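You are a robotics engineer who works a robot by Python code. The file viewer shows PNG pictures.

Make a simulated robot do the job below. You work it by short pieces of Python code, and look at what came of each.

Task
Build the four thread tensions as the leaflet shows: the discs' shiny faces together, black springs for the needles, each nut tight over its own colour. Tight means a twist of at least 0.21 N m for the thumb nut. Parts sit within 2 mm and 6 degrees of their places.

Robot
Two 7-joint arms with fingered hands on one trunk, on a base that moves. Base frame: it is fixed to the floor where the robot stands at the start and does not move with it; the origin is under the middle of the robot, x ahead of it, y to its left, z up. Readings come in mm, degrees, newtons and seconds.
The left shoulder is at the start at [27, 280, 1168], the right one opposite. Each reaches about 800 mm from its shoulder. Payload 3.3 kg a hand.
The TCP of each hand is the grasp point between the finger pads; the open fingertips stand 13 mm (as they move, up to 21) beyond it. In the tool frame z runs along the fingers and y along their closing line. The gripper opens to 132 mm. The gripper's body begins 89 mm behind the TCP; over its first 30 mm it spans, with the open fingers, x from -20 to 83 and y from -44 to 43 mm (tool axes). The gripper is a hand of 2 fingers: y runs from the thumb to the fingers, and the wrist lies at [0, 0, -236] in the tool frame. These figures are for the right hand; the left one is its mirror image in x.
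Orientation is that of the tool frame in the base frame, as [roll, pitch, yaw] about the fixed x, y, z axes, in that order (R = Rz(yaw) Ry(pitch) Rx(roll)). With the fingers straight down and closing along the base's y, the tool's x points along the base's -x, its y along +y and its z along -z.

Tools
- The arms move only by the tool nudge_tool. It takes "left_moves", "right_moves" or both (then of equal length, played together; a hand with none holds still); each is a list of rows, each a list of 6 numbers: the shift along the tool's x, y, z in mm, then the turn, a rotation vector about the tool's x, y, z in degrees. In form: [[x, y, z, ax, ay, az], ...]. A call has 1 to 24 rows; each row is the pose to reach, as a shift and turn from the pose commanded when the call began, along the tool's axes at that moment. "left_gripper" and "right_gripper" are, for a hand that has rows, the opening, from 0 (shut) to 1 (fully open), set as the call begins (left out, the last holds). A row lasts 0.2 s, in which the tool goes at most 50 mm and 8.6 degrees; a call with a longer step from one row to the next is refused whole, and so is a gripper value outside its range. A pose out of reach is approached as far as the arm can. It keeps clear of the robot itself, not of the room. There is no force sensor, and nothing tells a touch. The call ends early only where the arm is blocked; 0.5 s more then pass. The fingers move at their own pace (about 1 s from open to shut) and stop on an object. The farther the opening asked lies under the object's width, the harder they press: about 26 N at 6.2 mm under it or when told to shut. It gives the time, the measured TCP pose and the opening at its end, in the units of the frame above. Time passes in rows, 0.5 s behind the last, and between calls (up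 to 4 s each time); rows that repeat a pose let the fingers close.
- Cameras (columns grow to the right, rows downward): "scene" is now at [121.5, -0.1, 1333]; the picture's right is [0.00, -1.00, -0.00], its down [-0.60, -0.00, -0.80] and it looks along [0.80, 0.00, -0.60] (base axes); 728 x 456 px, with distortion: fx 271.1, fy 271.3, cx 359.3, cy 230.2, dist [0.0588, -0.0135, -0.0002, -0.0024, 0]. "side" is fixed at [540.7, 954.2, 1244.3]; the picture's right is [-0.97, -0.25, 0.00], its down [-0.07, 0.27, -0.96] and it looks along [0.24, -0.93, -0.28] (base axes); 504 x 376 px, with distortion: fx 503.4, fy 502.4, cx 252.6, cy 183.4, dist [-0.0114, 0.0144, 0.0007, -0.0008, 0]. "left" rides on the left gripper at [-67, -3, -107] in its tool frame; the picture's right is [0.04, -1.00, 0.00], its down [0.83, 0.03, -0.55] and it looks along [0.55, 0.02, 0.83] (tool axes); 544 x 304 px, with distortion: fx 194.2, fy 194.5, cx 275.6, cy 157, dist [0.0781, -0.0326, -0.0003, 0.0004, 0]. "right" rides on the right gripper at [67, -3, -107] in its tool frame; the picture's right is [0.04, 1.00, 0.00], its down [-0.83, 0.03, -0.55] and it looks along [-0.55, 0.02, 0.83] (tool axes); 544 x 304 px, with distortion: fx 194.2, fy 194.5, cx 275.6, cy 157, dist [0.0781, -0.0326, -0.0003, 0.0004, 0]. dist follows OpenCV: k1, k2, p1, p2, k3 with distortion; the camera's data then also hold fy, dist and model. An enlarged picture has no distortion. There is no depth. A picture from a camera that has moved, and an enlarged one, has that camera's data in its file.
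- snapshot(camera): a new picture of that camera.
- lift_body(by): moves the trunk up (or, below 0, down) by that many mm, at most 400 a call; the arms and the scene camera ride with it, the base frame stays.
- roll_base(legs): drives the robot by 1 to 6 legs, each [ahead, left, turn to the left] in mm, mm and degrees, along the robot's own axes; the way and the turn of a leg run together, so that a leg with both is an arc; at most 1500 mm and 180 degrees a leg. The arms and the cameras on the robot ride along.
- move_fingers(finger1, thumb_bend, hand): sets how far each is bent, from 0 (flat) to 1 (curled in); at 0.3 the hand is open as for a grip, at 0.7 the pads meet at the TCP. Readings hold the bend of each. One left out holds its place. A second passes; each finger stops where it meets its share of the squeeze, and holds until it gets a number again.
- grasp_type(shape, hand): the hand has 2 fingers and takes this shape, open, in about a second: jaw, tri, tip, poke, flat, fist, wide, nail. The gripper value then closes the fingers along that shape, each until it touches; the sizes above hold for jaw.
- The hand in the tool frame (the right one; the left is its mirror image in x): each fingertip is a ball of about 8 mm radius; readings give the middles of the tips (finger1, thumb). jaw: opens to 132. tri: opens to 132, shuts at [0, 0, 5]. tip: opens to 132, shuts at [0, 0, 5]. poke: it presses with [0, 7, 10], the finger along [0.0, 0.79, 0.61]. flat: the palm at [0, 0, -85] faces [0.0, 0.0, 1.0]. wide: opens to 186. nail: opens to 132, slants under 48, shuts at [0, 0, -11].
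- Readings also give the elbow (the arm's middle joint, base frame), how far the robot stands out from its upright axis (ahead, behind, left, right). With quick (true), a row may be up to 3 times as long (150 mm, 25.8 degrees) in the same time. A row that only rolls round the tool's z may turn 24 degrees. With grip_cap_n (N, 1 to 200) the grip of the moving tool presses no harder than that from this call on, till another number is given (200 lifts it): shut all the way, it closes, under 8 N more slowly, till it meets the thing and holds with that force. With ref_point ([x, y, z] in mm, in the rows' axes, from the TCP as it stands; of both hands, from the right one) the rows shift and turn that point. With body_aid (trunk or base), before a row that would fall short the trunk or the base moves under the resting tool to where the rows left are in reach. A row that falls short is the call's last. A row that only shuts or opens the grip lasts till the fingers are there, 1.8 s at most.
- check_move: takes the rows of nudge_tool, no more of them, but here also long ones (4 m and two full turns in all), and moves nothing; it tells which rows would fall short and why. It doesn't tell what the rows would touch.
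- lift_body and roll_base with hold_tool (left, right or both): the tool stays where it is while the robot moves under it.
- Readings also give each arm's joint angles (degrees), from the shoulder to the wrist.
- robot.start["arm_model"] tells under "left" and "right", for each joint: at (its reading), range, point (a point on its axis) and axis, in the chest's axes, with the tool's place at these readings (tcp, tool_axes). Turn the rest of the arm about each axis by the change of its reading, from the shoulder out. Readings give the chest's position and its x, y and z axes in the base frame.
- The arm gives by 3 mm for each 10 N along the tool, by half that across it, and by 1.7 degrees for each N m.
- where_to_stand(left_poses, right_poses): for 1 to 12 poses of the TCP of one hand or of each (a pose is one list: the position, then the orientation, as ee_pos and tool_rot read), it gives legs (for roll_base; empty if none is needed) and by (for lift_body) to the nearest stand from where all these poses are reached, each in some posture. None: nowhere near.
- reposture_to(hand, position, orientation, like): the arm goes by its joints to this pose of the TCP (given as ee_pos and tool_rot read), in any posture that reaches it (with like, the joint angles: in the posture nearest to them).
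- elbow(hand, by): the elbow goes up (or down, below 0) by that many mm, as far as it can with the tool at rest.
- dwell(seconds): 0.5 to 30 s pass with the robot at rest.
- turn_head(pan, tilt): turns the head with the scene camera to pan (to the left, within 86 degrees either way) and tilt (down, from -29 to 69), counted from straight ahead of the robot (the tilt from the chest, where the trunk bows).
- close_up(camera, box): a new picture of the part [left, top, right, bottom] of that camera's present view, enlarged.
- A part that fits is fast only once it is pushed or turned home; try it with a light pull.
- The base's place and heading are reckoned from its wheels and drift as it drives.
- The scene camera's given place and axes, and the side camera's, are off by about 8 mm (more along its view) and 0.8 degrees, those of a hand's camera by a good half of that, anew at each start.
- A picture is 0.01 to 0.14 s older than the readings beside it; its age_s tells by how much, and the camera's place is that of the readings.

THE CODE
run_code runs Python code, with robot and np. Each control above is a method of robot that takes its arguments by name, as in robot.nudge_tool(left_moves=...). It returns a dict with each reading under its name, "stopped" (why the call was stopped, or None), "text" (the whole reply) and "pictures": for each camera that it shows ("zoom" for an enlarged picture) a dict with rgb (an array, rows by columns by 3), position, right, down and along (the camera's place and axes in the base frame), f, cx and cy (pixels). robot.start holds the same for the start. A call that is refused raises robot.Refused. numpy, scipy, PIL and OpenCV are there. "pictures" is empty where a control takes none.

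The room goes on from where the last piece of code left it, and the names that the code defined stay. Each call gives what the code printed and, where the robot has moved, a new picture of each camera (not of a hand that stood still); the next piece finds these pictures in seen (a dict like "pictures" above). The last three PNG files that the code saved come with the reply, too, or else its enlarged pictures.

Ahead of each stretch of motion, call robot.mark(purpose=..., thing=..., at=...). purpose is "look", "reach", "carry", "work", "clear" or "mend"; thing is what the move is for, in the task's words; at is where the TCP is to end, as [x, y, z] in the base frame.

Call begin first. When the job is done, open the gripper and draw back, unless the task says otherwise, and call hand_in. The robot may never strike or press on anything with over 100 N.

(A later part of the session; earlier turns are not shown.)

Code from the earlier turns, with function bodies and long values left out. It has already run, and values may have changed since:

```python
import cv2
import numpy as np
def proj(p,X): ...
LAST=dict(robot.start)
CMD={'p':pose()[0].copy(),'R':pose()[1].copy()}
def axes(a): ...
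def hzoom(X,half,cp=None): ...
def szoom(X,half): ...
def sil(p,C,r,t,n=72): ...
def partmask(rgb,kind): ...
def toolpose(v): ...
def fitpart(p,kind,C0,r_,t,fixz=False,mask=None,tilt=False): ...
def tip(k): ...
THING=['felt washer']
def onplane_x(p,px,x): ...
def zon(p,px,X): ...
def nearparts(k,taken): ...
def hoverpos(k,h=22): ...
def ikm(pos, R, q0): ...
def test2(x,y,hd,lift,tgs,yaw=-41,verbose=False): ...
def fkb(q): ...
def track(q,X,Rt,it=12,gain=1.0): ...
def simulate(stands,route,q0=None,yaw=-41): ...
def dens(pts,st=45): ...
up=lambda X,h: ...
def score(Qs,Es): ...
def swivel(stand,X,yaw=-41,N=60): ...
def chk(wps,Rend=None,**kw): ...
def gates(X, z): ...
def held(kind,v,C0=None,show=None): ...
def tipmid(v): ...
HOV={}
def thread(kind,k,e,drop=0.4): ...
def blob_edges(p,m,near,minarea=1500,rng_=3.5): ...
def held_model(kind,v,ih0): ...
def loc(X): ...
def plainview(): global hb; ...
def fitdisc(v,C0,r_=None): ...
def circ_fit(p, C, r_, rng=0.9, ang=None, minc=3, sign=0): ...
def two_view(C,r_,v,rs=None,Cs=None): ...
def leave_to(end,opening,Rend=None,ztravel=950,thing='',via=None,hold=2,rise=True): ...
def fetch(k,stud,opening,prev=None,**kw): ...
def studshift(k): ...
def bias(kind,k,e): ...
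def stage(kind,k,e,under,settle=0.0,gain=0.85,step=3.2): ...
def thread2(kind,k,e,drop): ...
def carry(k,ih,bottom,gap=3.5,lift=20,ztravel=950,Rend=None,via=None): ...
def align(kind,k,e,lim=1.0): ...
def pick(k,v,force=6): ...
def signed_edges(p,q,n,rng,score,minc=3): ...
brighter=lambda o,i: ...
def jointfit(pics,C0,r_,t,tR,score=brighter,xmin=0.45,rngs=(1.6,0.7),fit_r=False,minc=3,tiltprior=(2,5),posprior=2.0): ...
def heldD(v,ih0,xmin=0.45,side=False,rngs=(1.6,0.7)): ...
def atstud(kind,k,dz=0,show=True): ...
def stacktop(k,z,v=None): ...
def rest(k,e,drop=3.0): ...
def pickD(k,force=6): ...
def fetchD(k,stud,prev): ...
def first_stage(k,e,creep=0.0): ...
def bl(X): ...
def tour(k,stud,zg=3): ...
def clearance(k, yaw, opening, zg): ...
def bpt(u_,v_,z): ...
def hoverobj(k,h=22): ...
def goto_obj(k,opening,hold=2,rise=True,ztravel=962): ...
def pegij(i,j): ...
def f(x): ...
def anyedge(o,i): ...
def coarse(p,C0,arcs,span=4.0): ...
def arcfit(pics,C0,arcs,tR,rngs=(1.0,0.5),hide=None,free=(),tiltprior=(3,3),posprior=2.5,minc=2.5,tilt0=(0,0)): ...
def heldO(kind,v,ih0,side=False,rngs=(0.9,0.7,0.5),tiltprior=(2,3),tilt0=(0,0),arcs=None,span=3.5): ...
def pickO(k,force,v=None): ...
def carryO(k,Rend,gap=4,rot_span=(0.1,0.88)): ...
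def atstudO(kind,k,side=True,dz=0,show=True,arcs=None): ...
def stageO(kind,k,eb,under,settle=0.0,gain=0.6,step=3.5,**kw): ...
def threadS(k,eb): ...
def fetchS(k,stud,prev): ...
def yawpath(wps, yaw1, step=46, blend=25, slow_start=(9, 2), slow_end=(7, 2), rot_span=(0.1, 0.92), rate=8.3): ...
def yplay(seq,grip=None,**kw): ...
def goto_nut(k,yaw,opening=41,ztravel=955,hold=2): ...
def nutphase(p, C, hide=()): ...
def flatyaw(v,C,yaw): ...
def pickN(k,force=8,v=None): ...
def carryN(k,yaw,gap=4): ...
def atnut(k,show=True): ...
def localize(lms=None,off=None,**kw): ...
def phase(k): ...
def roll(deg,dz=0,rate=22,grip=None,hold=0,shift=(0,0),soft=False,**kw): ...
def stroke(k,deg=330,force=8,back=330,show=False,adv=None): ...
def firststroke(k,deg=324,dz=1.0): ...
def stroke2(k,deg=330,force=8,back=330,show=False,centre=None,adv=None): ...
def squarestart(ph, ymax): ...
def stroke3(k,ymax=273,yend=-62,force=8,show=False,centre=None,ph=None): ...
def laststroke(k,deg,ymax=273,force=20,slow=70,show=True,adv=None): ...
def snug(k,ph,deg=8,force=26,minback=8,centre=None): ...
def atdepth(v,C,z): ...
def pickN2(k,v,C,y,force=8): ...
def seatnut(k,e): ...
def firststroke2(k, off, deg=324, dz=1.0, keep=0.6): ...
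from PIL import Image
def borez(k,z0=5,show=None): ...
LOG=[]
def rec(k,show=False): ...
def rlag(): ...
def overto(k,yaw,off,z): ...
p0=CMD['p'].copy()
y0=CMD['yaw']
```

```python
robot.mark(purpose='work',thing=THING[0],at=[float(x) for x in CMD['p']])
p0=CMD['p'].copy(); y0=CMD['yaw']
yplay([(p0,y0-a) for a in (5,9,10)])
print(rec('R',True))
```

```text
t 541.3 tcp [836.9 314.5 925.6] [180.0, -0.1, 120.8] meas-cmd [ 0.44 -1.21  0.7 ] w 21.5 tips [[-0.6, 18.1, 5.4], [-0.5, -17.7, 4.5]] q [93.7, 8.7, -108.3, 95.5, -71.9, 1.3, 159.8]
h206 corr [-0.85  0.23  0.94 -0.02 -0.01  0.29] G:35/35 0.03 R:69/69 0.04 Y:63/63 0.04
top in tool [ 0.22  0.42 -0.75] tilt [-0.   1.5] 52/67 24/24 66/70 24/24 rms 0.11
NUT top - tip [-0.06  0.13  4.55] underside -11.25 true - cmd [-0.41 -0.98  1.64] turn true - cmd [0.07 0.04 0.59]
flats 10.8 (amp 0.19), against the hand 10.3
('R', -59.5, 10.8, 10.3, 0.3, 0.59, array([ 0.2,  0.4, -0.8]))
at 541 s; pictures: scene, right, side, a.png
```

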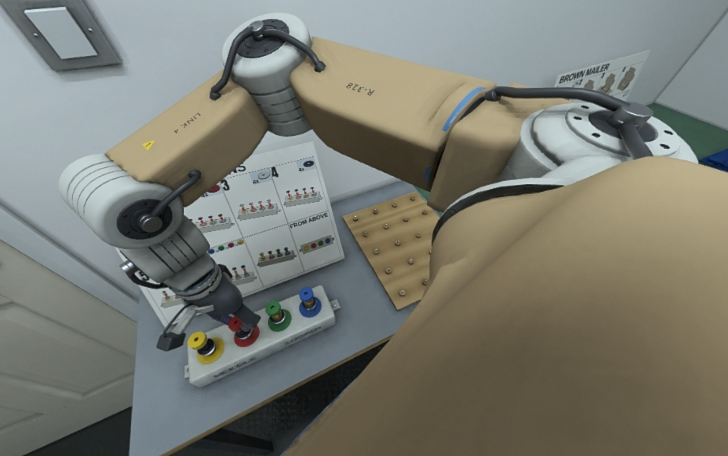

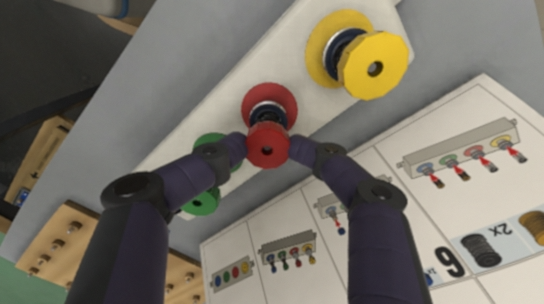

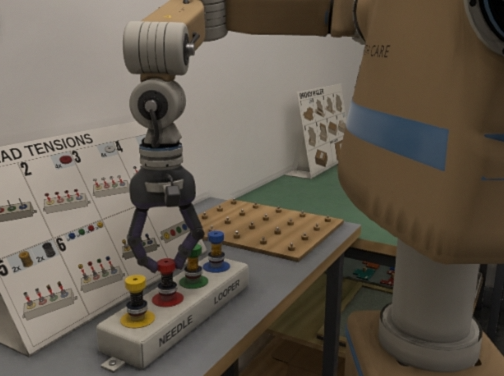

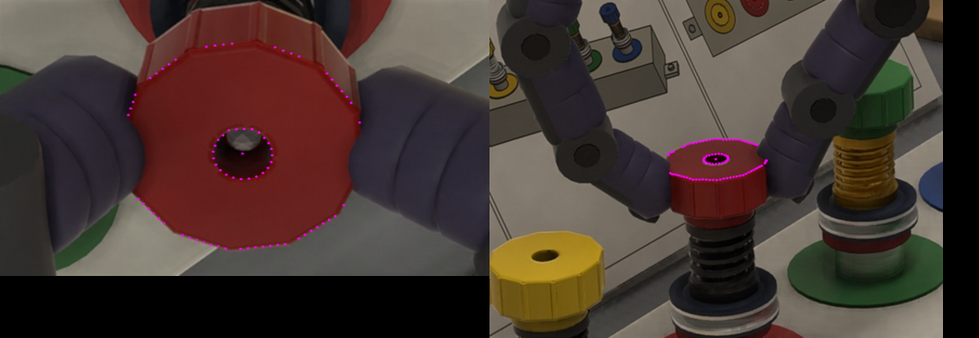

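```python
robot.mark(purpose='work',thing=THING[0],at=[float(x) for x in CMD['p']])
p0=CMD['p'].copy(); y0=CMD['yaw']
yplay([(p0,y0-a) for a in (4,7.5,8,8)])
print(rec('R',True))
```

```text
t 542.2 tcp [836.9 314.6 925.6] [-179.9, -0.1, 113.0] meas-cmd [ 0.44 -1.11  0.7 ] w 21.5 tips [[-0.6, 18.1, 5.4], [-0.5, -17.7, 4.5]] q [92.8, 9.0, -107.0, 95.2, -73.0, 0.7, 167.2]
h207 corr [-0.88  0.35  1.02  0.   -0.01  0.  ] G:14/14 0.03 R:69/69 0.03 Y:62/62 0.04
top in tool [ 0.12  0.36 -0.68] tilt [0.01 1.5 ] 50/68 24/24 62/70 24/24 rms 0.11
NUT top - tip [-0.06  0.19  4.56] underside -11.24 true - cmd [-0.44 -0.77  1.72] turn true - cmd [0.06 0.12 0.5 ]
flats 5.5 (amp 0.20), against the hand 13.0
('R', -67.5, 5.5, 13.0, 0.5, 0.5, array([ 0.1,  0.4, -0.7]))
at 542 s; pictures: scene, right, side, a.png
```

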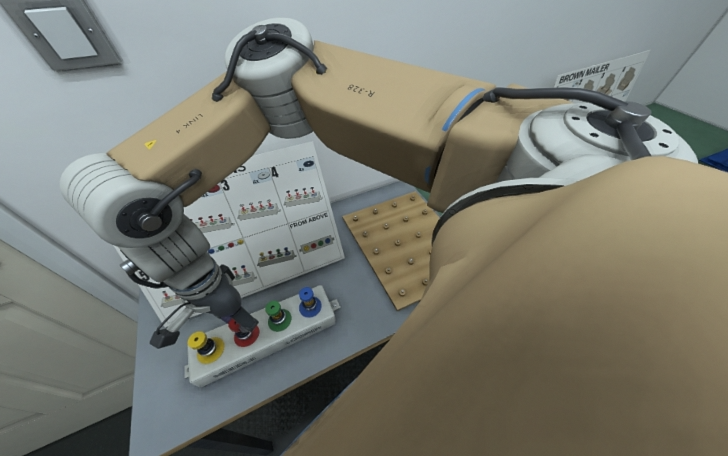

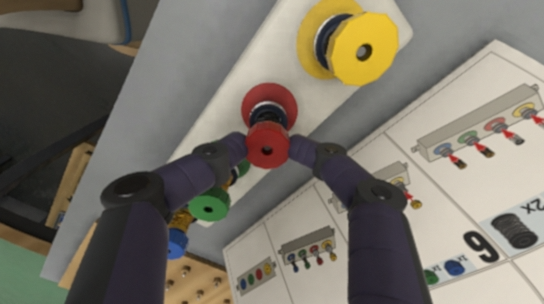

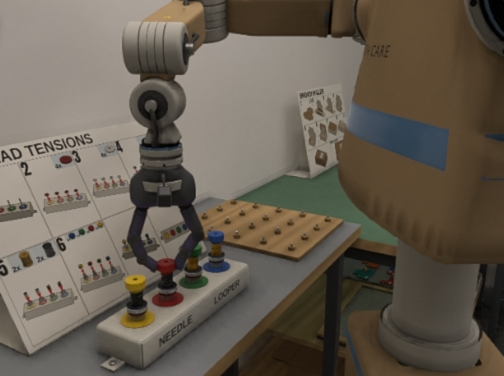

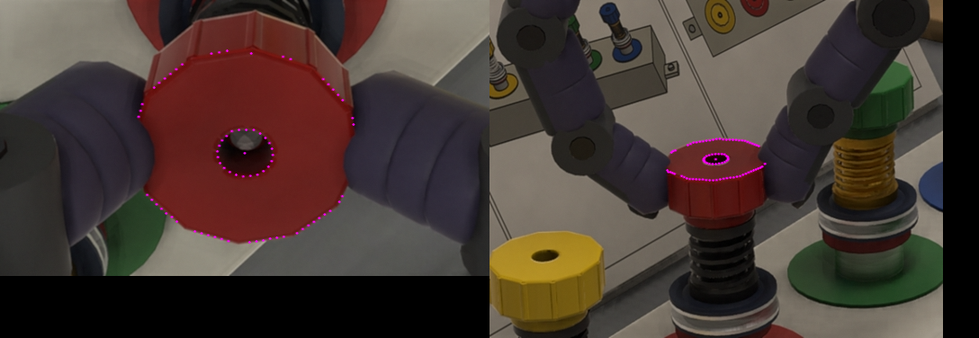

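```python
def letgo(k):
    a=rlag(); q0=np.array(LAST['right_joint angles'])
    robot.mark(purpose='clear',thing=THING[0],at=[float(x) for x in CMD['p']])
    yplay([(CMD['p'].copy(),CMD['yaw'])],grip=41/132)
    print(rec(k,True)); print('spring-back %.2f -> N m %.2f'%(a-rlag(),(a-rlag())/1.7),np.array(LAST['right_joint angles'])-q0,'by pictures %.2f N m'%((LOG[-2][5]-LOG[-1][5])/1.7))
letgo('R')
ims=[borez(k)[1] for k in 'BGRY']
```

```text
t 543.4 tcp [838.2 314.  925.3] [-179.9, 0.1, 112.6] meas-cmd [ 1.74 -1.71  0.4 ] w 40.9 tips [[-0.2, 27.4, 5.5], [-0.9, -29.1, 5.2]] q [92.8, 8.9, -106.9, 95.1, -73.1, 0.7, 167.6]
h208 corr [-1.56  1.76  1.6   0.05 -0.03 -0.1 ] G:18/18 0.05 R:69/69 0.04 Y:61/61 0.04
top in tool [-0.25 -0.51 -0.58] tilt [0.06 1.54] 70/92 24/24 71/91 24/24 rms 0.11
NUT top - tip [-0.09  0.32  4.75] underside -11.05 true - cmd [0.18 0.05 2.  ] turn true - cmd [-0.08  0.03 -0.  ]
flats 6.8 (amp 0.20), against the hand 14.3
('R', -67.5, 6.8, 14.3, 0.1, -0.0, array([-0.2, -0.5, -0.6]))
spring-back 0.40 -> N m 0.24 [ 0.  -0.1  0.1 -0.1 -0.1  0.   0.4] by pictures 0.29 N m
B top - tip 4.60 side off 0.13 bore 6.5 x 2.3
G top - tip 4.20 side off 1.71 bore 15.4 x 7.6
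R top - tip 4.65 side off 0.13 bore 6.8 x 2.7
Y top - tip 4.50 side off 0.17 bore 7.0 x 3.0
at 543 s; pictures: scene, right, side, a.png
```

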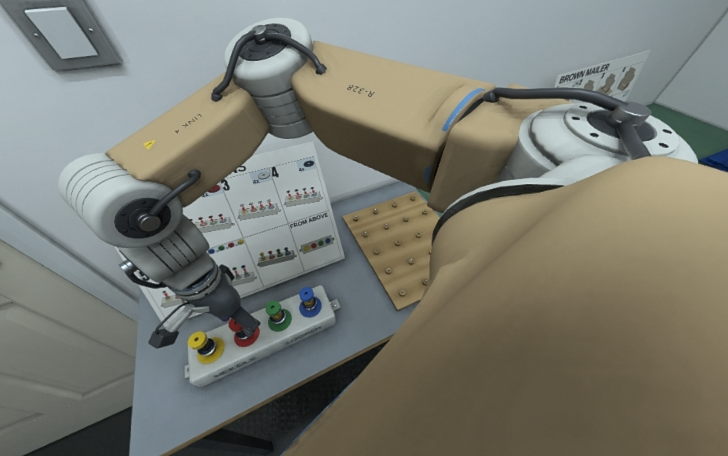

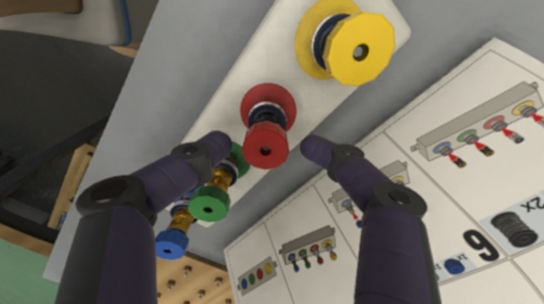

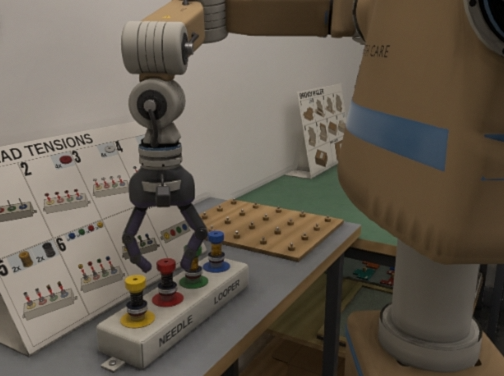

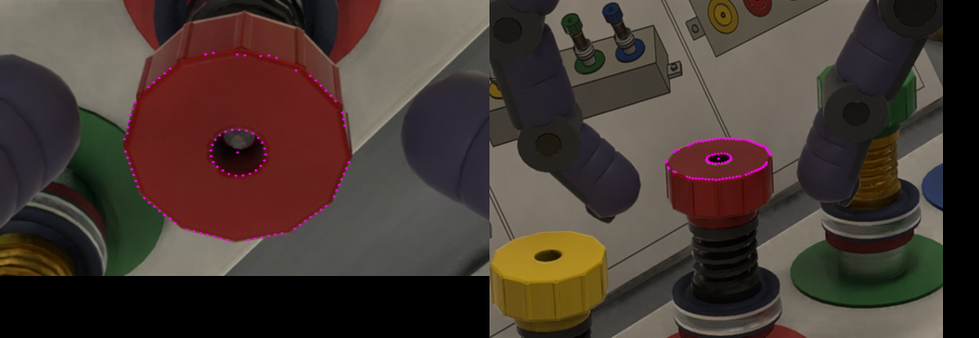

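```python
def retight(k,ph,deg,minback=25,lead=3,dz=0.0):
    ys=CMD['yaw']+minback+((ph+lead-CMD['yaw']-minback)%30)
    robot.mark(purpose='work',thing=THING[0],at=[float(x) for x in CMD['p']-[0,0,dz]])
    roll(-(ys-CMD['yaw']),dz=dz,rate=22)
    return turnon(k,deg,shut=True)
def turnon(k,deg,shut=False,rate=5):
    robot.mark(purpose='work',thing=THING[0],at=[float(x) for x in CMD['p']])
    p0=CMD['p'].copy(); y0=CMD['yaw']; n=int(np.ceil((deg-1)/rate)); an=([0,0] if shut else [])+list(np.arange(1,n+1)/n*(deg-1))+[deg,deg]
    yplay([(p0,y0-a) for a in an],**(dict(grip=0,grip_cap_n=200) if shut else {})); r=rec(k,True); print(r); return r
r=retight('R',6.8,22,dz=0.5)
```

```text
t 544.5 tcp [837.7 314.8 925.1] [179.9, 0.1, 159.9] meas-cmd [ 1.24 -0.91  0.7 ] w 40.9 tips [[-0.2, 27.4, 5.5], [-0.9, -29.1, 5.2]] q [97.3, 7.2, -114.3, 96.6, -65.8, 3.8, 123.1]
t 547.2 tcp [836.9 313.9 923.6] [-179.9, -0.1, 138.7] meas-cmd [ 0.44 -1.81 -0.8 ] w 22.1 tips [[0.5, 17.9, 5.0], [-0.1, -17.9, 3.7]] q [94.9, 8.2, -110.7, 95.8, -69.5, 2.2, 142.9]
h209 corr [-1.01  0.91  1.86  0.03 -0.03 -0.14] B:44/44 0.03 G:45/45 0.02 R:69/69 0.04 Y:68/68 0.03
top in tool [-0.17  0.51 -1.72] tilt [-0.28  1.39] 58/70 24/24 58/64 24/24 rms 0.11
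NUT top - tip [0.   0.07 4.45] underside -11.35 true - cmd [-0.57 -0.9   1.06] turn true - cmd [0.02 0.11 0.76]
flats 22.5 (amp 0.18), against the hand 4.7
('R', -42.2, 22.5, 4.7, 0.9, 0.76, array([-0.2,  0.5, -1.7]))
at 547 s; pictures: scene, right, side, a.png
```

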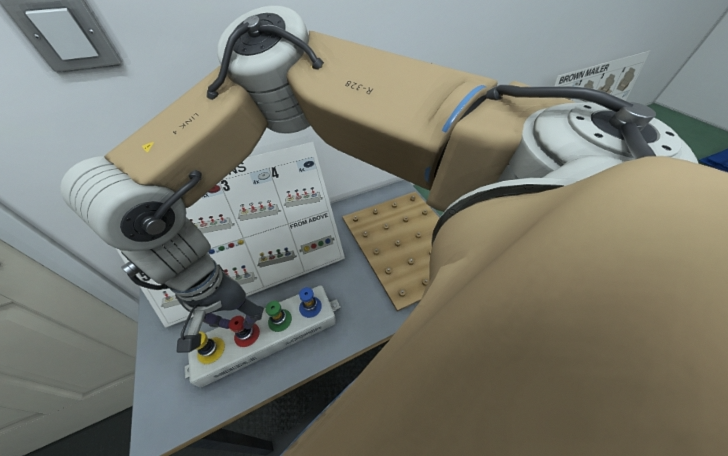

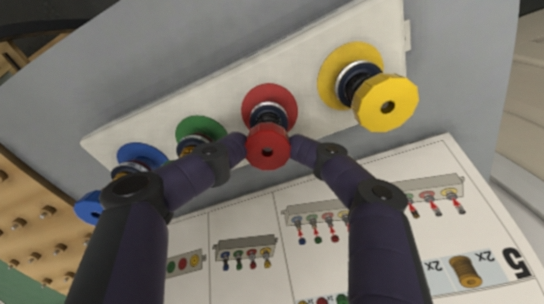

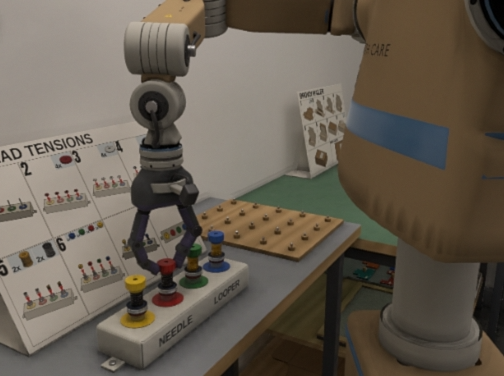

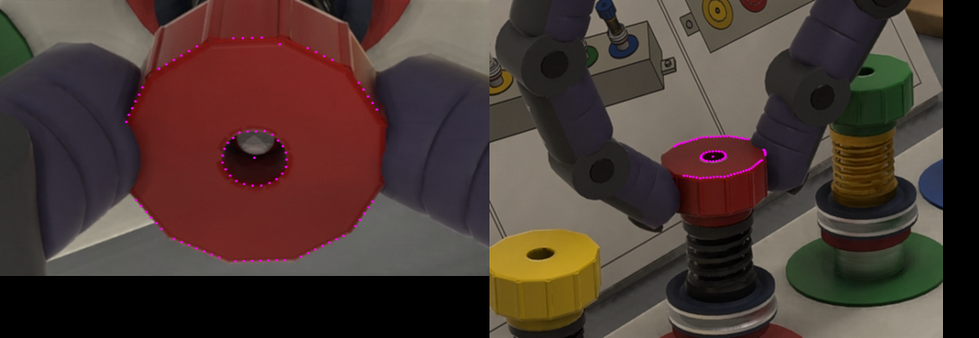

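```python
letgo('R')
THING[0]='green thumb nut'
print(overto('G',4,(-0.1,-0.6),924.6))
```

```text
t 548.2 tcp [837.5 313.6 925.1] [180.0, 0.1, 137.8] meas-cmd [ 1.04 -2.11  0.7 ] w 41.5 tips [[0.3, 29.7, 4.2], [-0.4, -29.1, 4.6]] q [94.9, 8.2, -110.6, 95.8, -69.7, 2.2, 143.5]
h210 corr [-0.58  1.12  1.35  0.05 -0.02  0.08] B:41/41 0.03 G:45/45 0.02 R:69/69 0.04 Y:68/68 0.03
top in tool [ 0.81 -0.15 -0.89] tilt [-0.6   1.41] 75/93 24/24 74/92 24/24 rms 0.11
NUT top - tip [-0.15  0.13  4.6 ] underside -11.20 true - cmd [ 0.46 -1.    2.05] turn true - cmd [-0.02 -0.09  0.08]
flats 23.9 (amp 0.21), against the hand 6.1
('R', -42.2, 23.9, 6.1, 0.0, 0.08, array([ 0.8, -0.2, -0.9]))
spring-back 0.90 -> N m 0.53 [ 0.   0.   0.1  0.  -0.2  0.   0.6] by pictures 0.40 N m
t 550.5 tcp [819.5 251.  924.4] [180.0, 0.1, -176.2] meas-cmd [ 1.09 -1.36 -0.2 ] w 41.5 tips [[0.3, 29.7, 4.2], [-0.4, -29.1, 4.6]] q [98.6, 18.3, -116.9, 112.1, -64.6, -1.9, 102.0]
h211 corr [-1.07  0.16  2.03 -0.05 -0.01 -0.01] B:67/67 0.07 G:60/60 0.03 R:47/47 0.04 Y:45/45 0.04
top in tool [ 0.3   0.8  -0.91] tilt [0.37 0.2 ] 78/86 24/24 38/48 16/16 rms 0.12
NUT top - tip [-0.23  0.18  4.6 ] underside -11.20 true - cmd [ 0.02 -1.2   1.83] turn true - cmd [-0.04 -0.11 -0.21]
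flats 0.3 (amp 0.20), against the hand -3.7
('G', 4.0, 0.3, -3.7, -0.2, -0.21, array([ 0.3,  0.8, -0.9]))
at 550 s; pictures: scene, right, side, a.png
```

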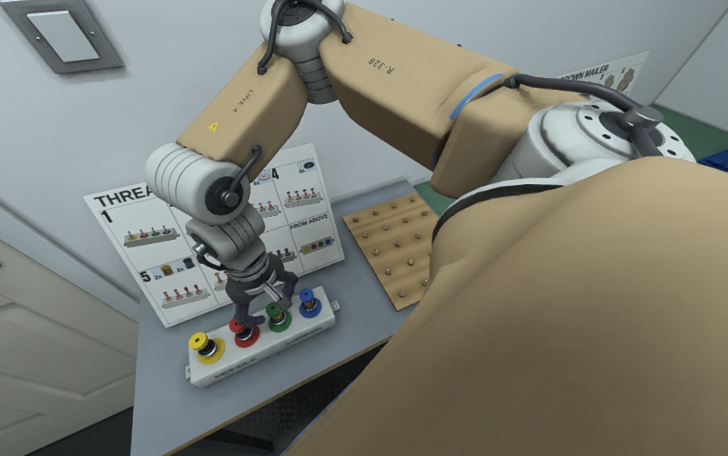

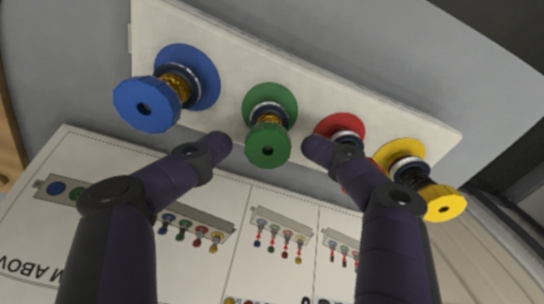

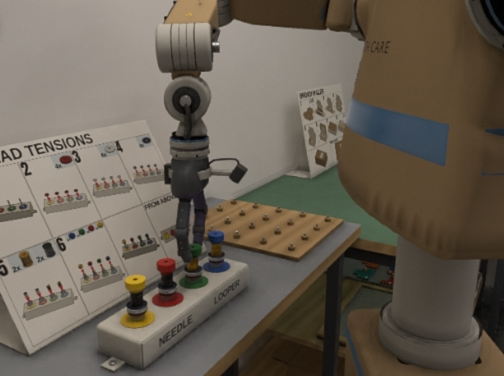

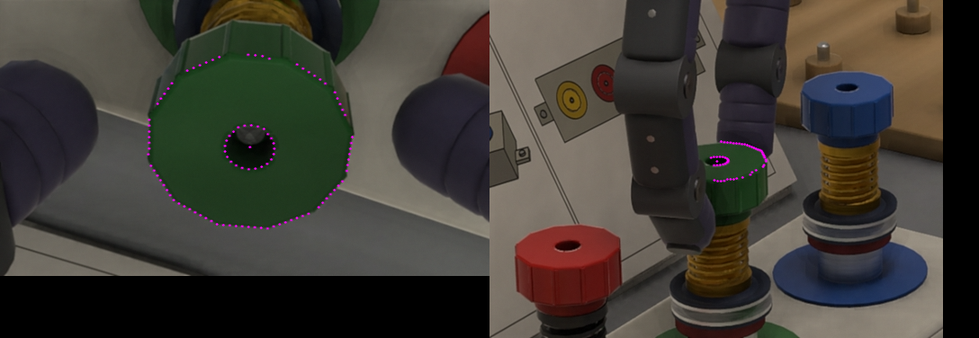

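```python
r=turnon('G',26,shut=True)
```

```text
t 553.2 tcp [819.2 250.7 924. ] [-179.9, 0.1, 158.6] meas-cmd [ 0.79 -1.66 -0.6 ] w 22.1 tips [[0.6, 19.5, 5.0], [0.2, -18.8, 4.0]] q [96.4, 19.2, -113.7, 111.7, -67.8, -2.7, 126.5]
h212 corr [-1.02  0.64  1.77 -0.03 -0.02  0.12] B:55/55 0.06 G:62/62 0.03 R:66/66 0.04 Y:66/66 0.04
top in tool [ 0.34  0.44 -1.39] tilt [-0.59  0.38] 65/71 24/24 46/54 21/24 rms 0.13
NUT top - tip [-0.29  0.12  4.42] underside -11.38 true - cmd [-0.23 -1.02  1.17] turn true - cmd [-0.16 -0.08  0.72]
flats 13.3 (amp 0.19), against the hand 5.3
('G', -22.0, 13.3, 5.3, 0.6, 0.72, array([ 0.3,  0.4, -1.4]))
at 553 s; pictures: scene, right, side, a.png
```

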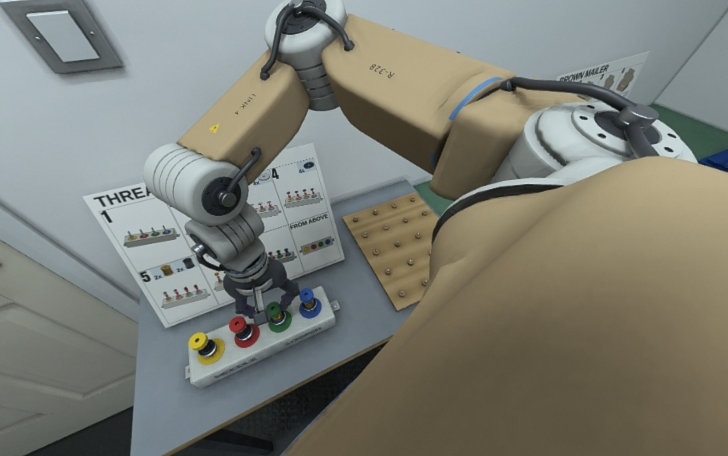

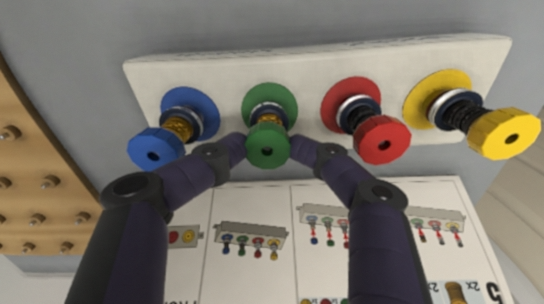

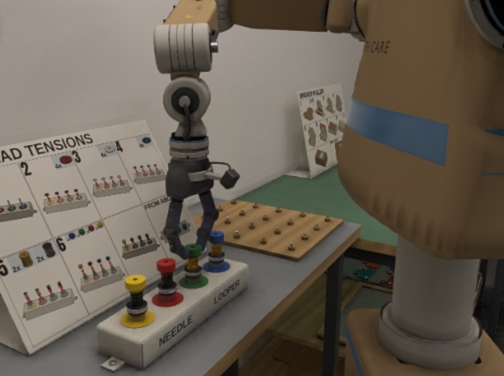

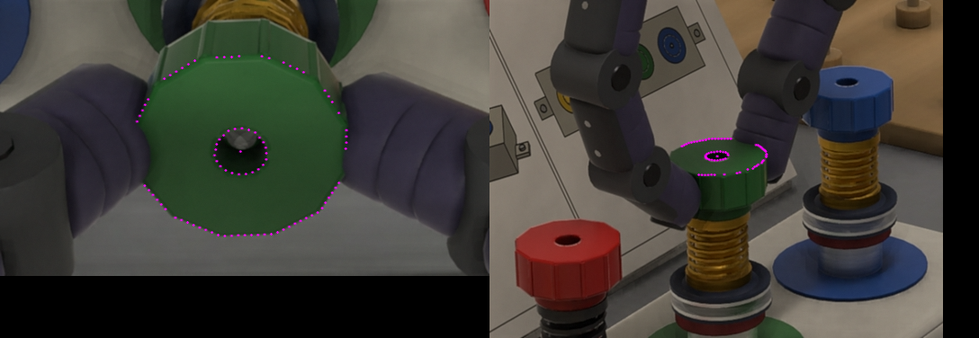

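```python
letgo('G')
THING[0]='blue thumb nut'
print(overto('B',-15.5,(0.3,0.3),924.5))
```

```text
t 554.2 tcp [819.  251.1 924.8] [-179.9, 0.2, 158.0] meas-cmd [ 0.59 -1.26  0.2 ] w 41.7 tips [[0.3, 29.0, 4.6], [-0.2, -29.2, 4.4]] q [96.5, 19.2, -113.6, 111.8, -67.9, -2.7, 127.2]
h213 corr [-1.06  0.76  1.85  0.    0.   -0.02] B:46/46 0.04 G:61/61 0.03 R:63/63 0.03 Y:66/66 0.03
top in tool [ 0.    0.02 -0.71] tilt [-0.8   0.64] 73/90 24/24 79/91 21/24 rms 0.12
NUT top - tip [-0.36  0.12  4.61] underside -11.19 true - cmd [-0.47 -0.5   2.05] turn true - cmd [-0.16 -0.15 -0.02]
flats 14.2 (amp 0.20), against the hand 6.2
('G', -22.0, 14.2, 6.2, 0.0, -0.02, array([ 0. ,  0. , -0.7]))
spring-back 0.60 -> N m 0.35 [ 0.1  0.   0.1  0.1 -0.1  0.   0.7] by pictures 0.44 N m
t 556.6 tcp [800.5 187.8 923.4] [-179.8, 0.2, 164.2] meas-cmd [ 0.54 -0.41 -1.1 ] w 40.8 tips [[-0.6, 27.6, 5.1], [-0.2, -29.2, 4.4]] q [97.6, 30.7, -116.4, 124.6, -67.8, -7.6, 121.0]
h214 corr [-1.09  0.74  2.28 -0.03  0.01 -0.07] B:50/50 0.03 G:53/53 0.02 R:61/61 0.04 Y:46/46 0.03
top in tool [-0.48  0.27 -1.79] tilt [-0.39 -0.37] 77/92 24/24 58/73 22/24 rms 0.11
NUT top - tip [-0.32  0.17  4.73] underside -11.07 true - cmd [-0.55  0.33  1.18] turn true - cmd [-0.28 -0.13 -0.37]
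flats 11.5 (amp 0.20), against the hand -3.0
('B', -15.5, 11.5, -3.0, -0.3, -0.37, array([-0.5,  0.3, -1.8]))
at 557 s; pictures: scene, right, side, a.png
```

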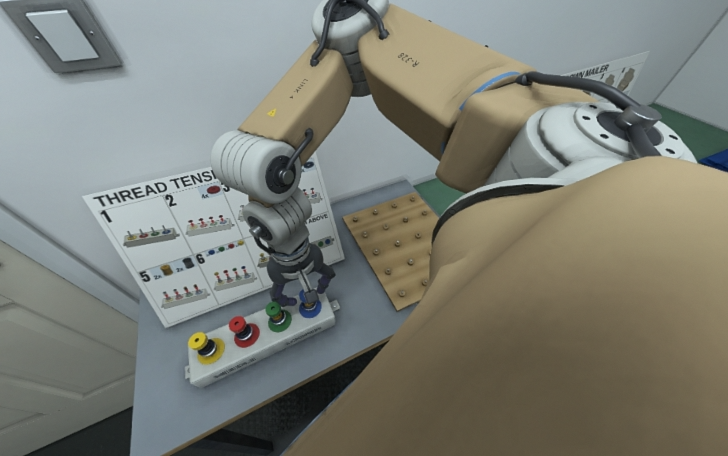

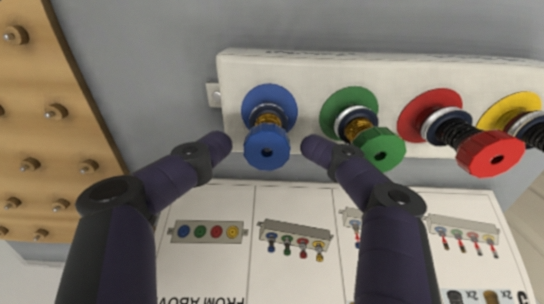

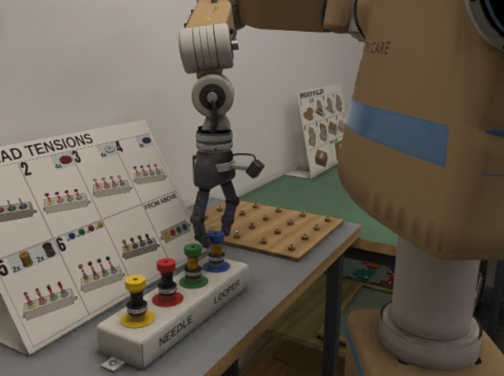

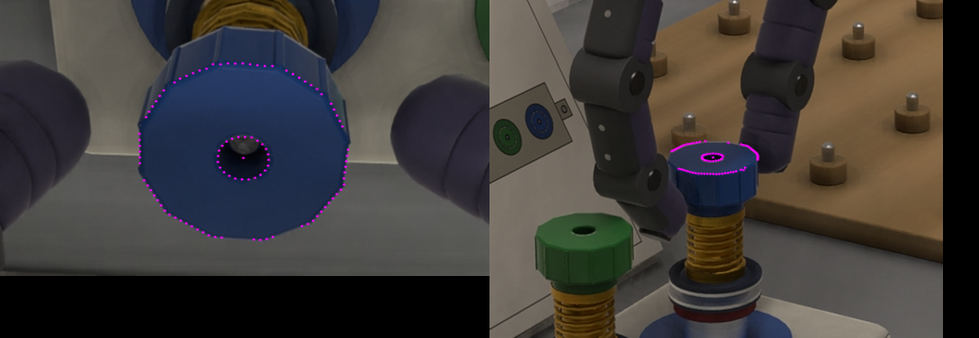

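```python
r=turnon('B',20,shut=True)
```

```text
t 559.2 tcp [800.9 187.4 923.1] [-180.0, 0.1, 145.1] meas-cmd [ 0.94 -0.81 -1.4 ] w 21.6 tips [[-0.3, 18.6, 5.0], [0.3, -18.1, 4.1]] q [97.7, 31.1, -115.8, 124.9, -68.2, -7.3, 140.1]
h215 corr [-0.82  0.87  2.19 -0.05 -0.02  0.08] B:59/59 0.04 G:67/67 0.03 R:65/65 0.05
top in tool [ 0.37  0.33 -2.05] tilt [-0.43 -0.1 ] 68/70 23/23 49/60 24/24 rms 0.12
NUT top - tip [-0.3   0.25  4.6 ] underside -11.20 true - cmd [0.12 0.07 0.79] turn true - cmd [-0.11 -0.1   0.68]
flats 10.1 (amp 0.17), against the hand -14.4
('B', -35.5, 10.1, -14.4, 0.6, 0.68, array([ 0.4,  0.3, -2. ]))
at 559 s; pictures: scene, right, side, a.png
```

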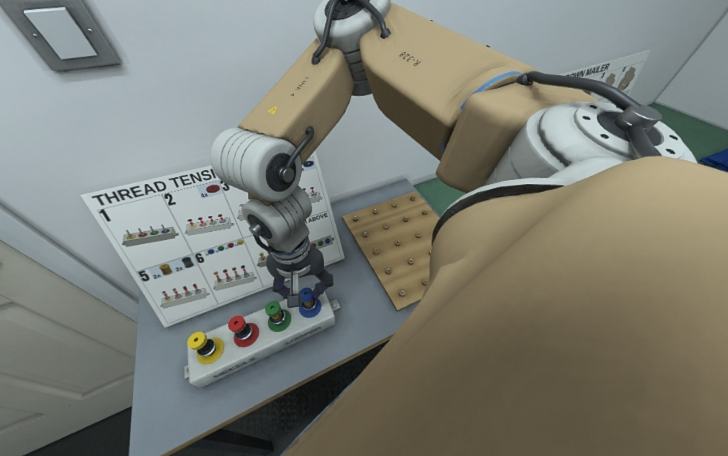

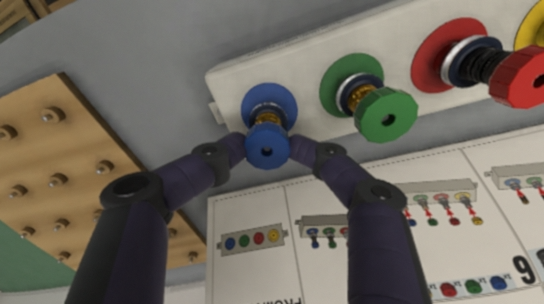

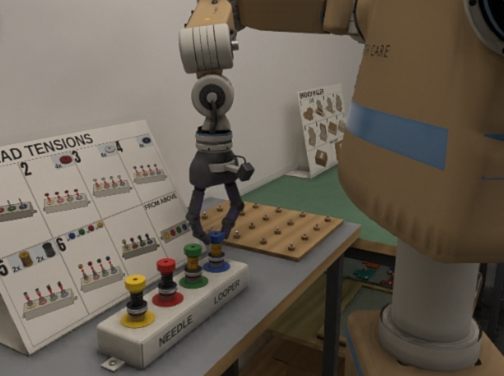

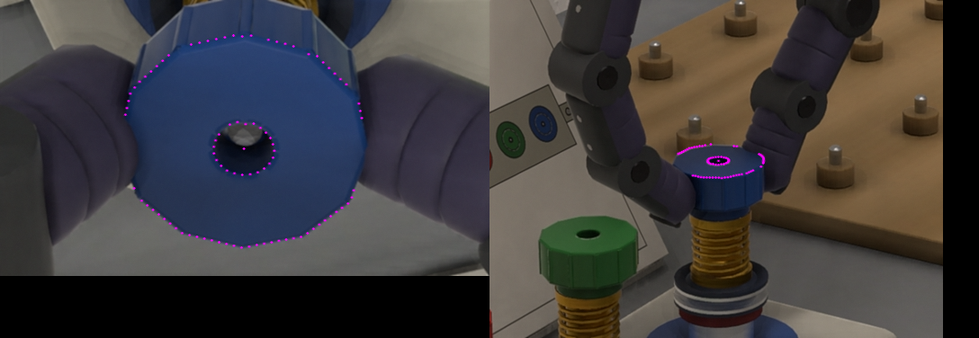

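```python
letgo('B')
p0=CMD['p'].copy(); end=np.array([735.,70.,1030.])
robot.mark(purpose='clear',thing=THING[0],at=[float(x) for x in end])
seq=yawpath([p0+[0,0,62],end],CMD['yaw'],blend=[25],slow_start=(10,2),slow_end=(10,2)) if False else None
w=[p0+[0,0,8],p0+[0,0,22],p0+[0,0,40]]
yplay([(x,CMD['yaw']) for x in w])
a=CMD['p'].copy()
yplay([(a+(end-a)*np.array([s,s,t]),CMD['yaw']) for s,t in ((0.08,0.2),(0.27,0.45),(0.53,0.7),(0.78,0.88),(0.94,0.97),(1,1))],grip=1.0)
```

```text
t 560.2 tcp [801.7 186.9 926.1] [-180.0, 0.1, 144.6] meas-cmd [ 1.74 -1.31  1.6 ] w 41.9 tips [[-0.7, 30.0, 4.5], [0.2, -30.0, 4.7]] q [97.8, 31.1, -115.8, 125.0, -68.3, -7.3, 140.7]
h216 corr [-1.73  1.17 -0.12 -0.04 -0.02 -0.03] B:55/55 0.04 G:67/67 0.02 R:65/65 0.05
top in tool [ 0.33  0.53 -1.42] tilt [-0.99  0.11] 74/88 23/23 69/87 24/24 rms 0.12
NUT top - tip [-0.25  0.19  4.66] underside -11.14 true - cmd [ 0.01 -0.14  1.48] turn true - cmd [-0.09 -0.1   0.07]
flats 11.3 (amp 0.19), against the hand -13.2
('B', -35.5, 11.3, -13.2, 0.1, 0.07, array([ 0.3,  0.5, -1.4]))
spring-back 0.50 -> N m 0.29 [ 0.1  0.   0.   0.1 -0.1  0.   0.6] by pictures 0.36 N m
t 561.3 tcp [799.4 187.3 965.1] [180.0, 0.1, 144.4] meas-cmd [-0.56 -0.91  0.6 ] w 41.8 tips [[-0.7, 30.0, 4.5], [0.2, -30.0, 4.7]] q [103.7, 32.5, -112.2, 129.2, -71.4, -0.8, 144.1]
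Traceback (most recent call last):
  File "code171", line 8, in <module>
    yplay([(a+(end-a)*np.array([s,s,t]),CMD['yaw']) for s,t in ((0.08,0.2),(0.27,0.45),(0.53,0.7),(0.78,0.88),(0.94,0.97),(1,1))],grip=1.0)
    ~~~~~^^^^^^^^^^^^^^^^^^^^^^^^^^^^^^^^^^^^^^^^^^^^^^^^^^^^^^^^^^^^^^^^^^^^^^^^^^^^^^^^^^^^^^^^^^^^^^^^^^^^^^^^^^^^^^^^^^^^^^^^^^^^^^^^^^
  File "code101", line 21, in yplay
    if 'every row is in reach' not in t: raise RuntimeError(t)
                                         ^^^^^^^^^^^^^^^^^^^^^
RuntimeError: right hand would fall short: row 3, 4, 5, 6 (row 3: joint 4 at its end (1 is at the shoulder); short by 8.0 mm and 0.0 degrees; the last pose is in reach with the trunk moved by 150.0 mm; with body_aid the robot looks for a place from which the rows are in reach)
right fingertips at the last pose, as now bent (base frame): [[752.0, 92.0, 1025.0], [718.0, 45.0, 1026.0]]
at 561 s; pictures: scene, right, side, a.png
```

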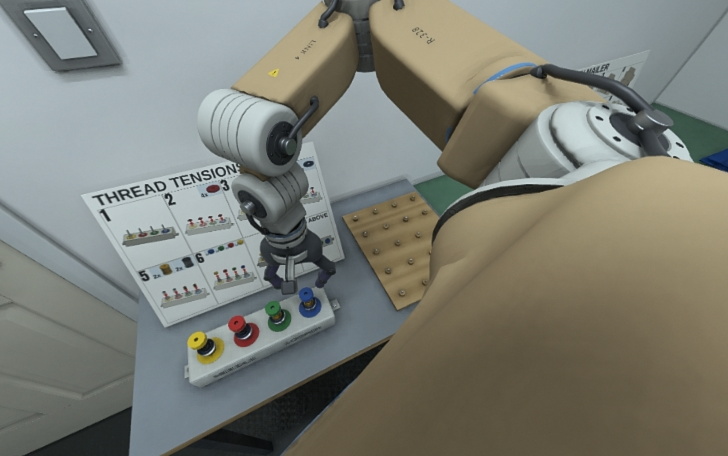

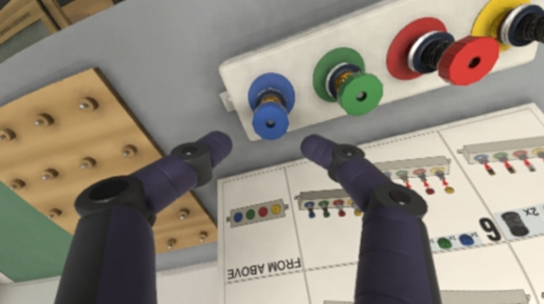

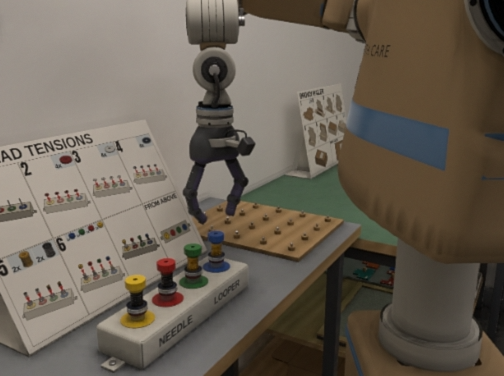

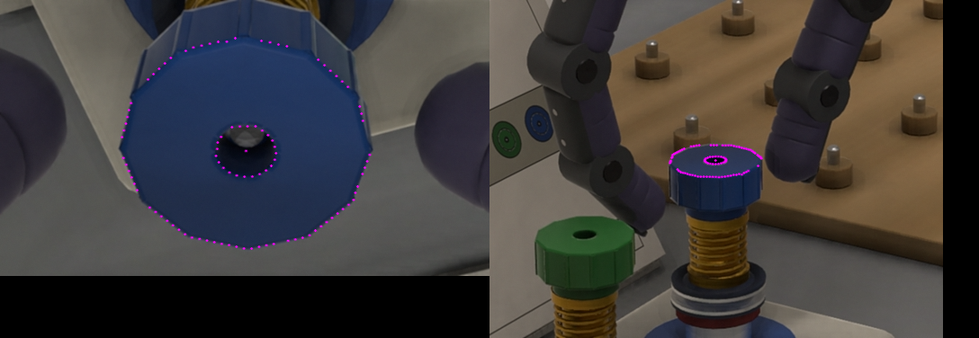

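```python
ims=[]
for k in 'YRGB':
    p=szoom(tip(k)+[0,0,-22],22); im=p['rgb'].copy()
    for z in (-62,12):
        q=proj(p,tip(k)+[0,0,z])[0]; cv2.drawMarker(im,(int(q[0]),int(q[1])),(255,0,255),cv2.MARKER_CROSS,8,1)
    ims.append(im)
Image.fromarray(np.vstack([np.hstack(ims[:2]),np.hstack(ims[2:])])).resize((1512,1128),Image.BICUBIC).save('a.png')
for k in 'BGRY': borez(k)
for end in ([800,30,1010],[810,0,1020],[820,20,1020]):
    end=np.array(end,float); a=CMD['p']
    rows=[[float(x) for x in CMD['R'].T@((end-a)*np.array([s,s,t]))]+[0,0,0] for s,t in ((0.08,0.2),(0.27,0.45),(0.52,0.7),(0.76,0.88),(0.94,0.97),(1,1))]
    print(end,robot.check_move(right_moves=rows)['text'][:160])
```

```text
B top - tip 4.65 side off 0.14 bore 6.4 x 2.3
G top - tip 4.60 side off 0.14 bore 6.6 x 2.5
R top - tip 4.60 side off 0.14 bore 6.7 x 2.7
Y top - tip 4.50 side off 0.16 bore 7.0 x 3.0
[ 800.   30. 1010.] every row is in reach
right fingertips at the last pose, as now bent (base frame): [[817.0, 52.0, 1005.0], [783.0, 5.0, 1006.0]]
[ 810.    0. 1020.] every row is in reach
right fingertips at the last pose, as now bent (base frame): [[827.0, 22.0, 1015.0], [793.0, -25.0, 1016.0]]
[ 820.   20. 1020.] every row is in reach
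right fingertips at the last pose, as now bent (base frame): [[837.0, 42.0, 1015.0], [803.0, -5.0, 1016.0]]
at 561 s; pictures: scene, side, a.png
```

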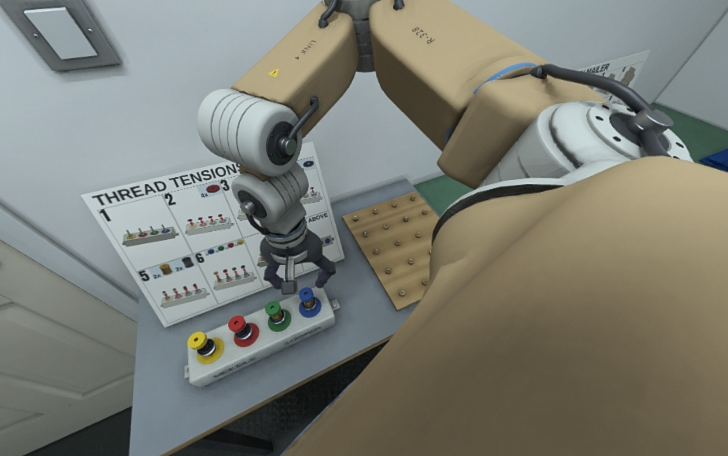

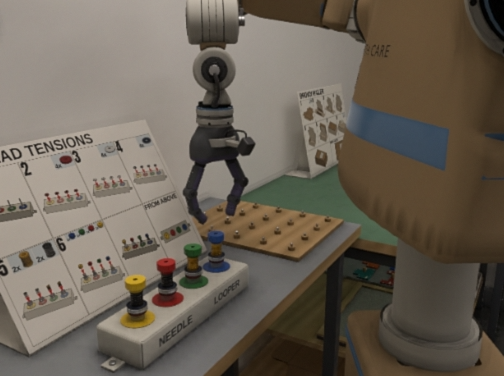

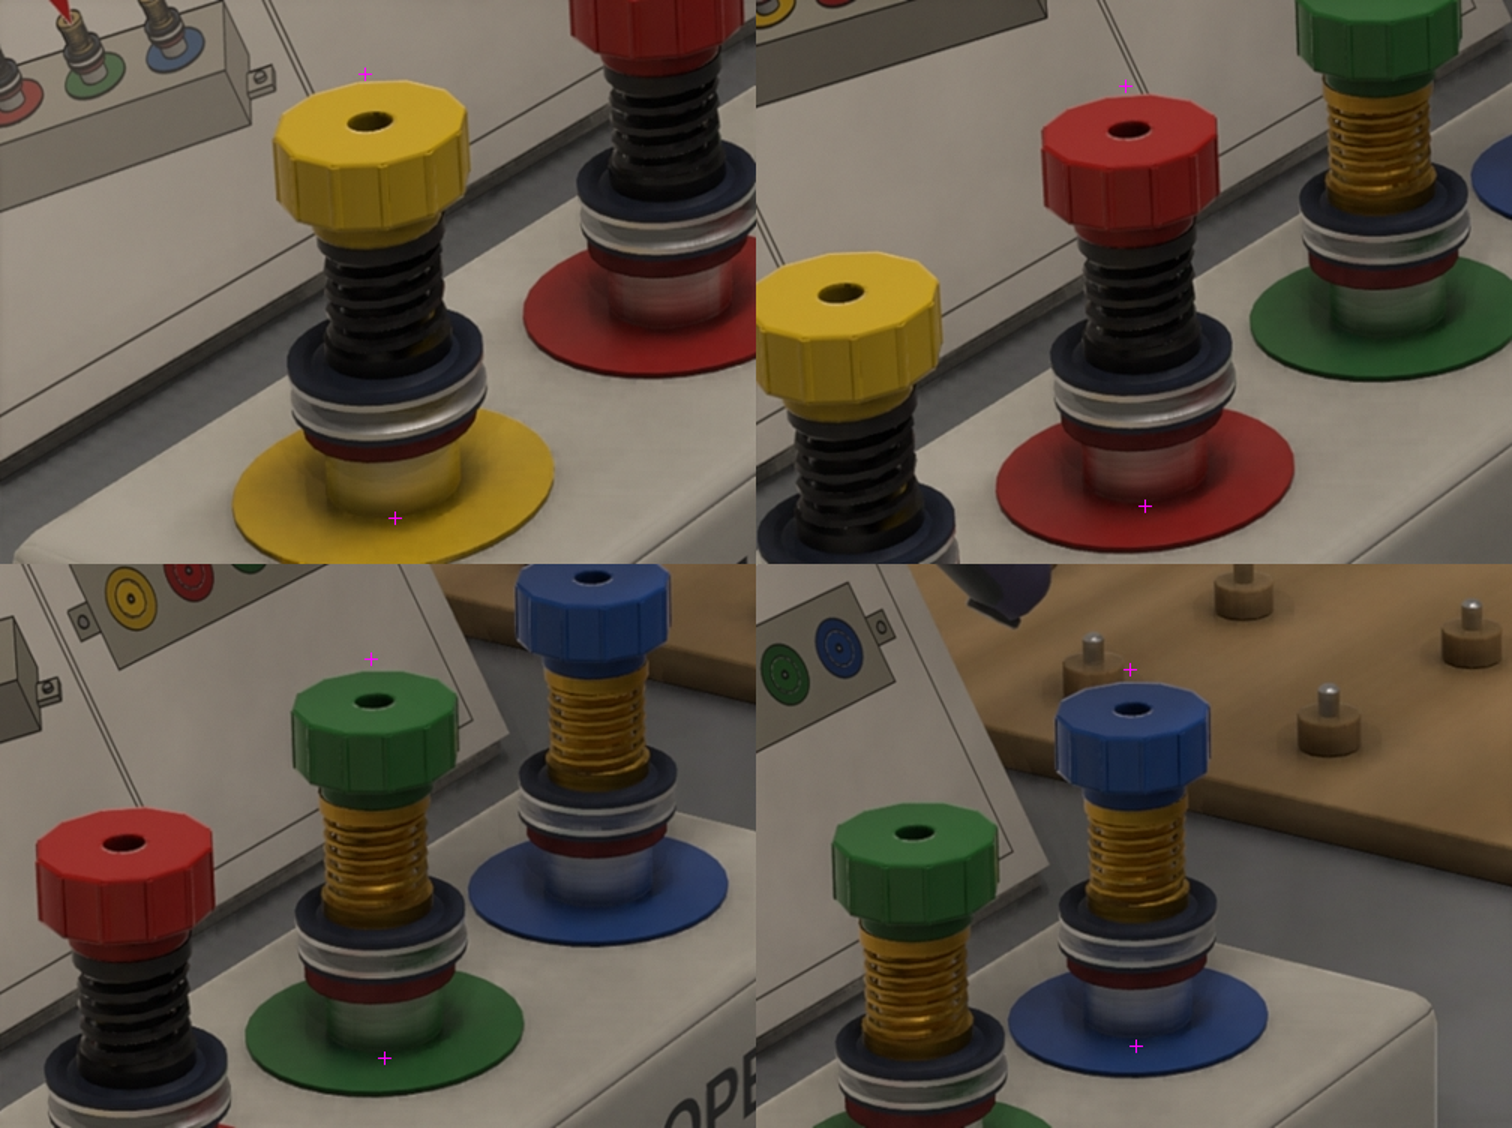

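```python
end=np.array([800.,30.,1010.]); a=CMD['p'].copy()
robot.mark(purpose='clear',thing=THING[0],at=[float(x) for x in end])
yplay([(a+(end-a)*np.array([s,s,t]),CMD['yaw']) for s,t in ((0.08,0.2),(0.27,0.45),(0.52,0.7),(0.76,0.88),(0.94,0.97),(1,1))],grip=1.0)
for k in 'BGRY': borez(k)
r1=robot.close_up(camera='scene',box=[70,130,470,400]); r2=robot.close_up(camera='side',box=[70,200,290,376])
Image.fromarray(r1['pictures']['zoom']['rgb']).save('a.png'); Image.fromarray(r2['pictures']['zoom']['rgb']).resize((1008,752),Image.BICUBIC).save('b.png')
```

```text
t 562.9 tcp [ 799.3   28.  1009.1] [179.9, 0.0, 144.6] meas-cmd [-0.7 -2.  -0.9] w 131.8 tips [[1.0, 74.1, 4.4], [0.2, -75.6, 4.3]] q [122.7, 68.8, -121.6, 138.4, -80.8, 6.4, 116.6]
B top - tip 4.60 side off 0.13 bore 6.5 x 2.3
G top - tip 4.60 side off 0.14 bore 6.6 x 2.5
R top - tip 4.60 side off 0.13 bore 6.7 x 2.7
Y top - tip 4.50 side off 0.16 bore 7.0 x 3.0
at 563 s; pictures: scene, right, side, a.png, b.png
```

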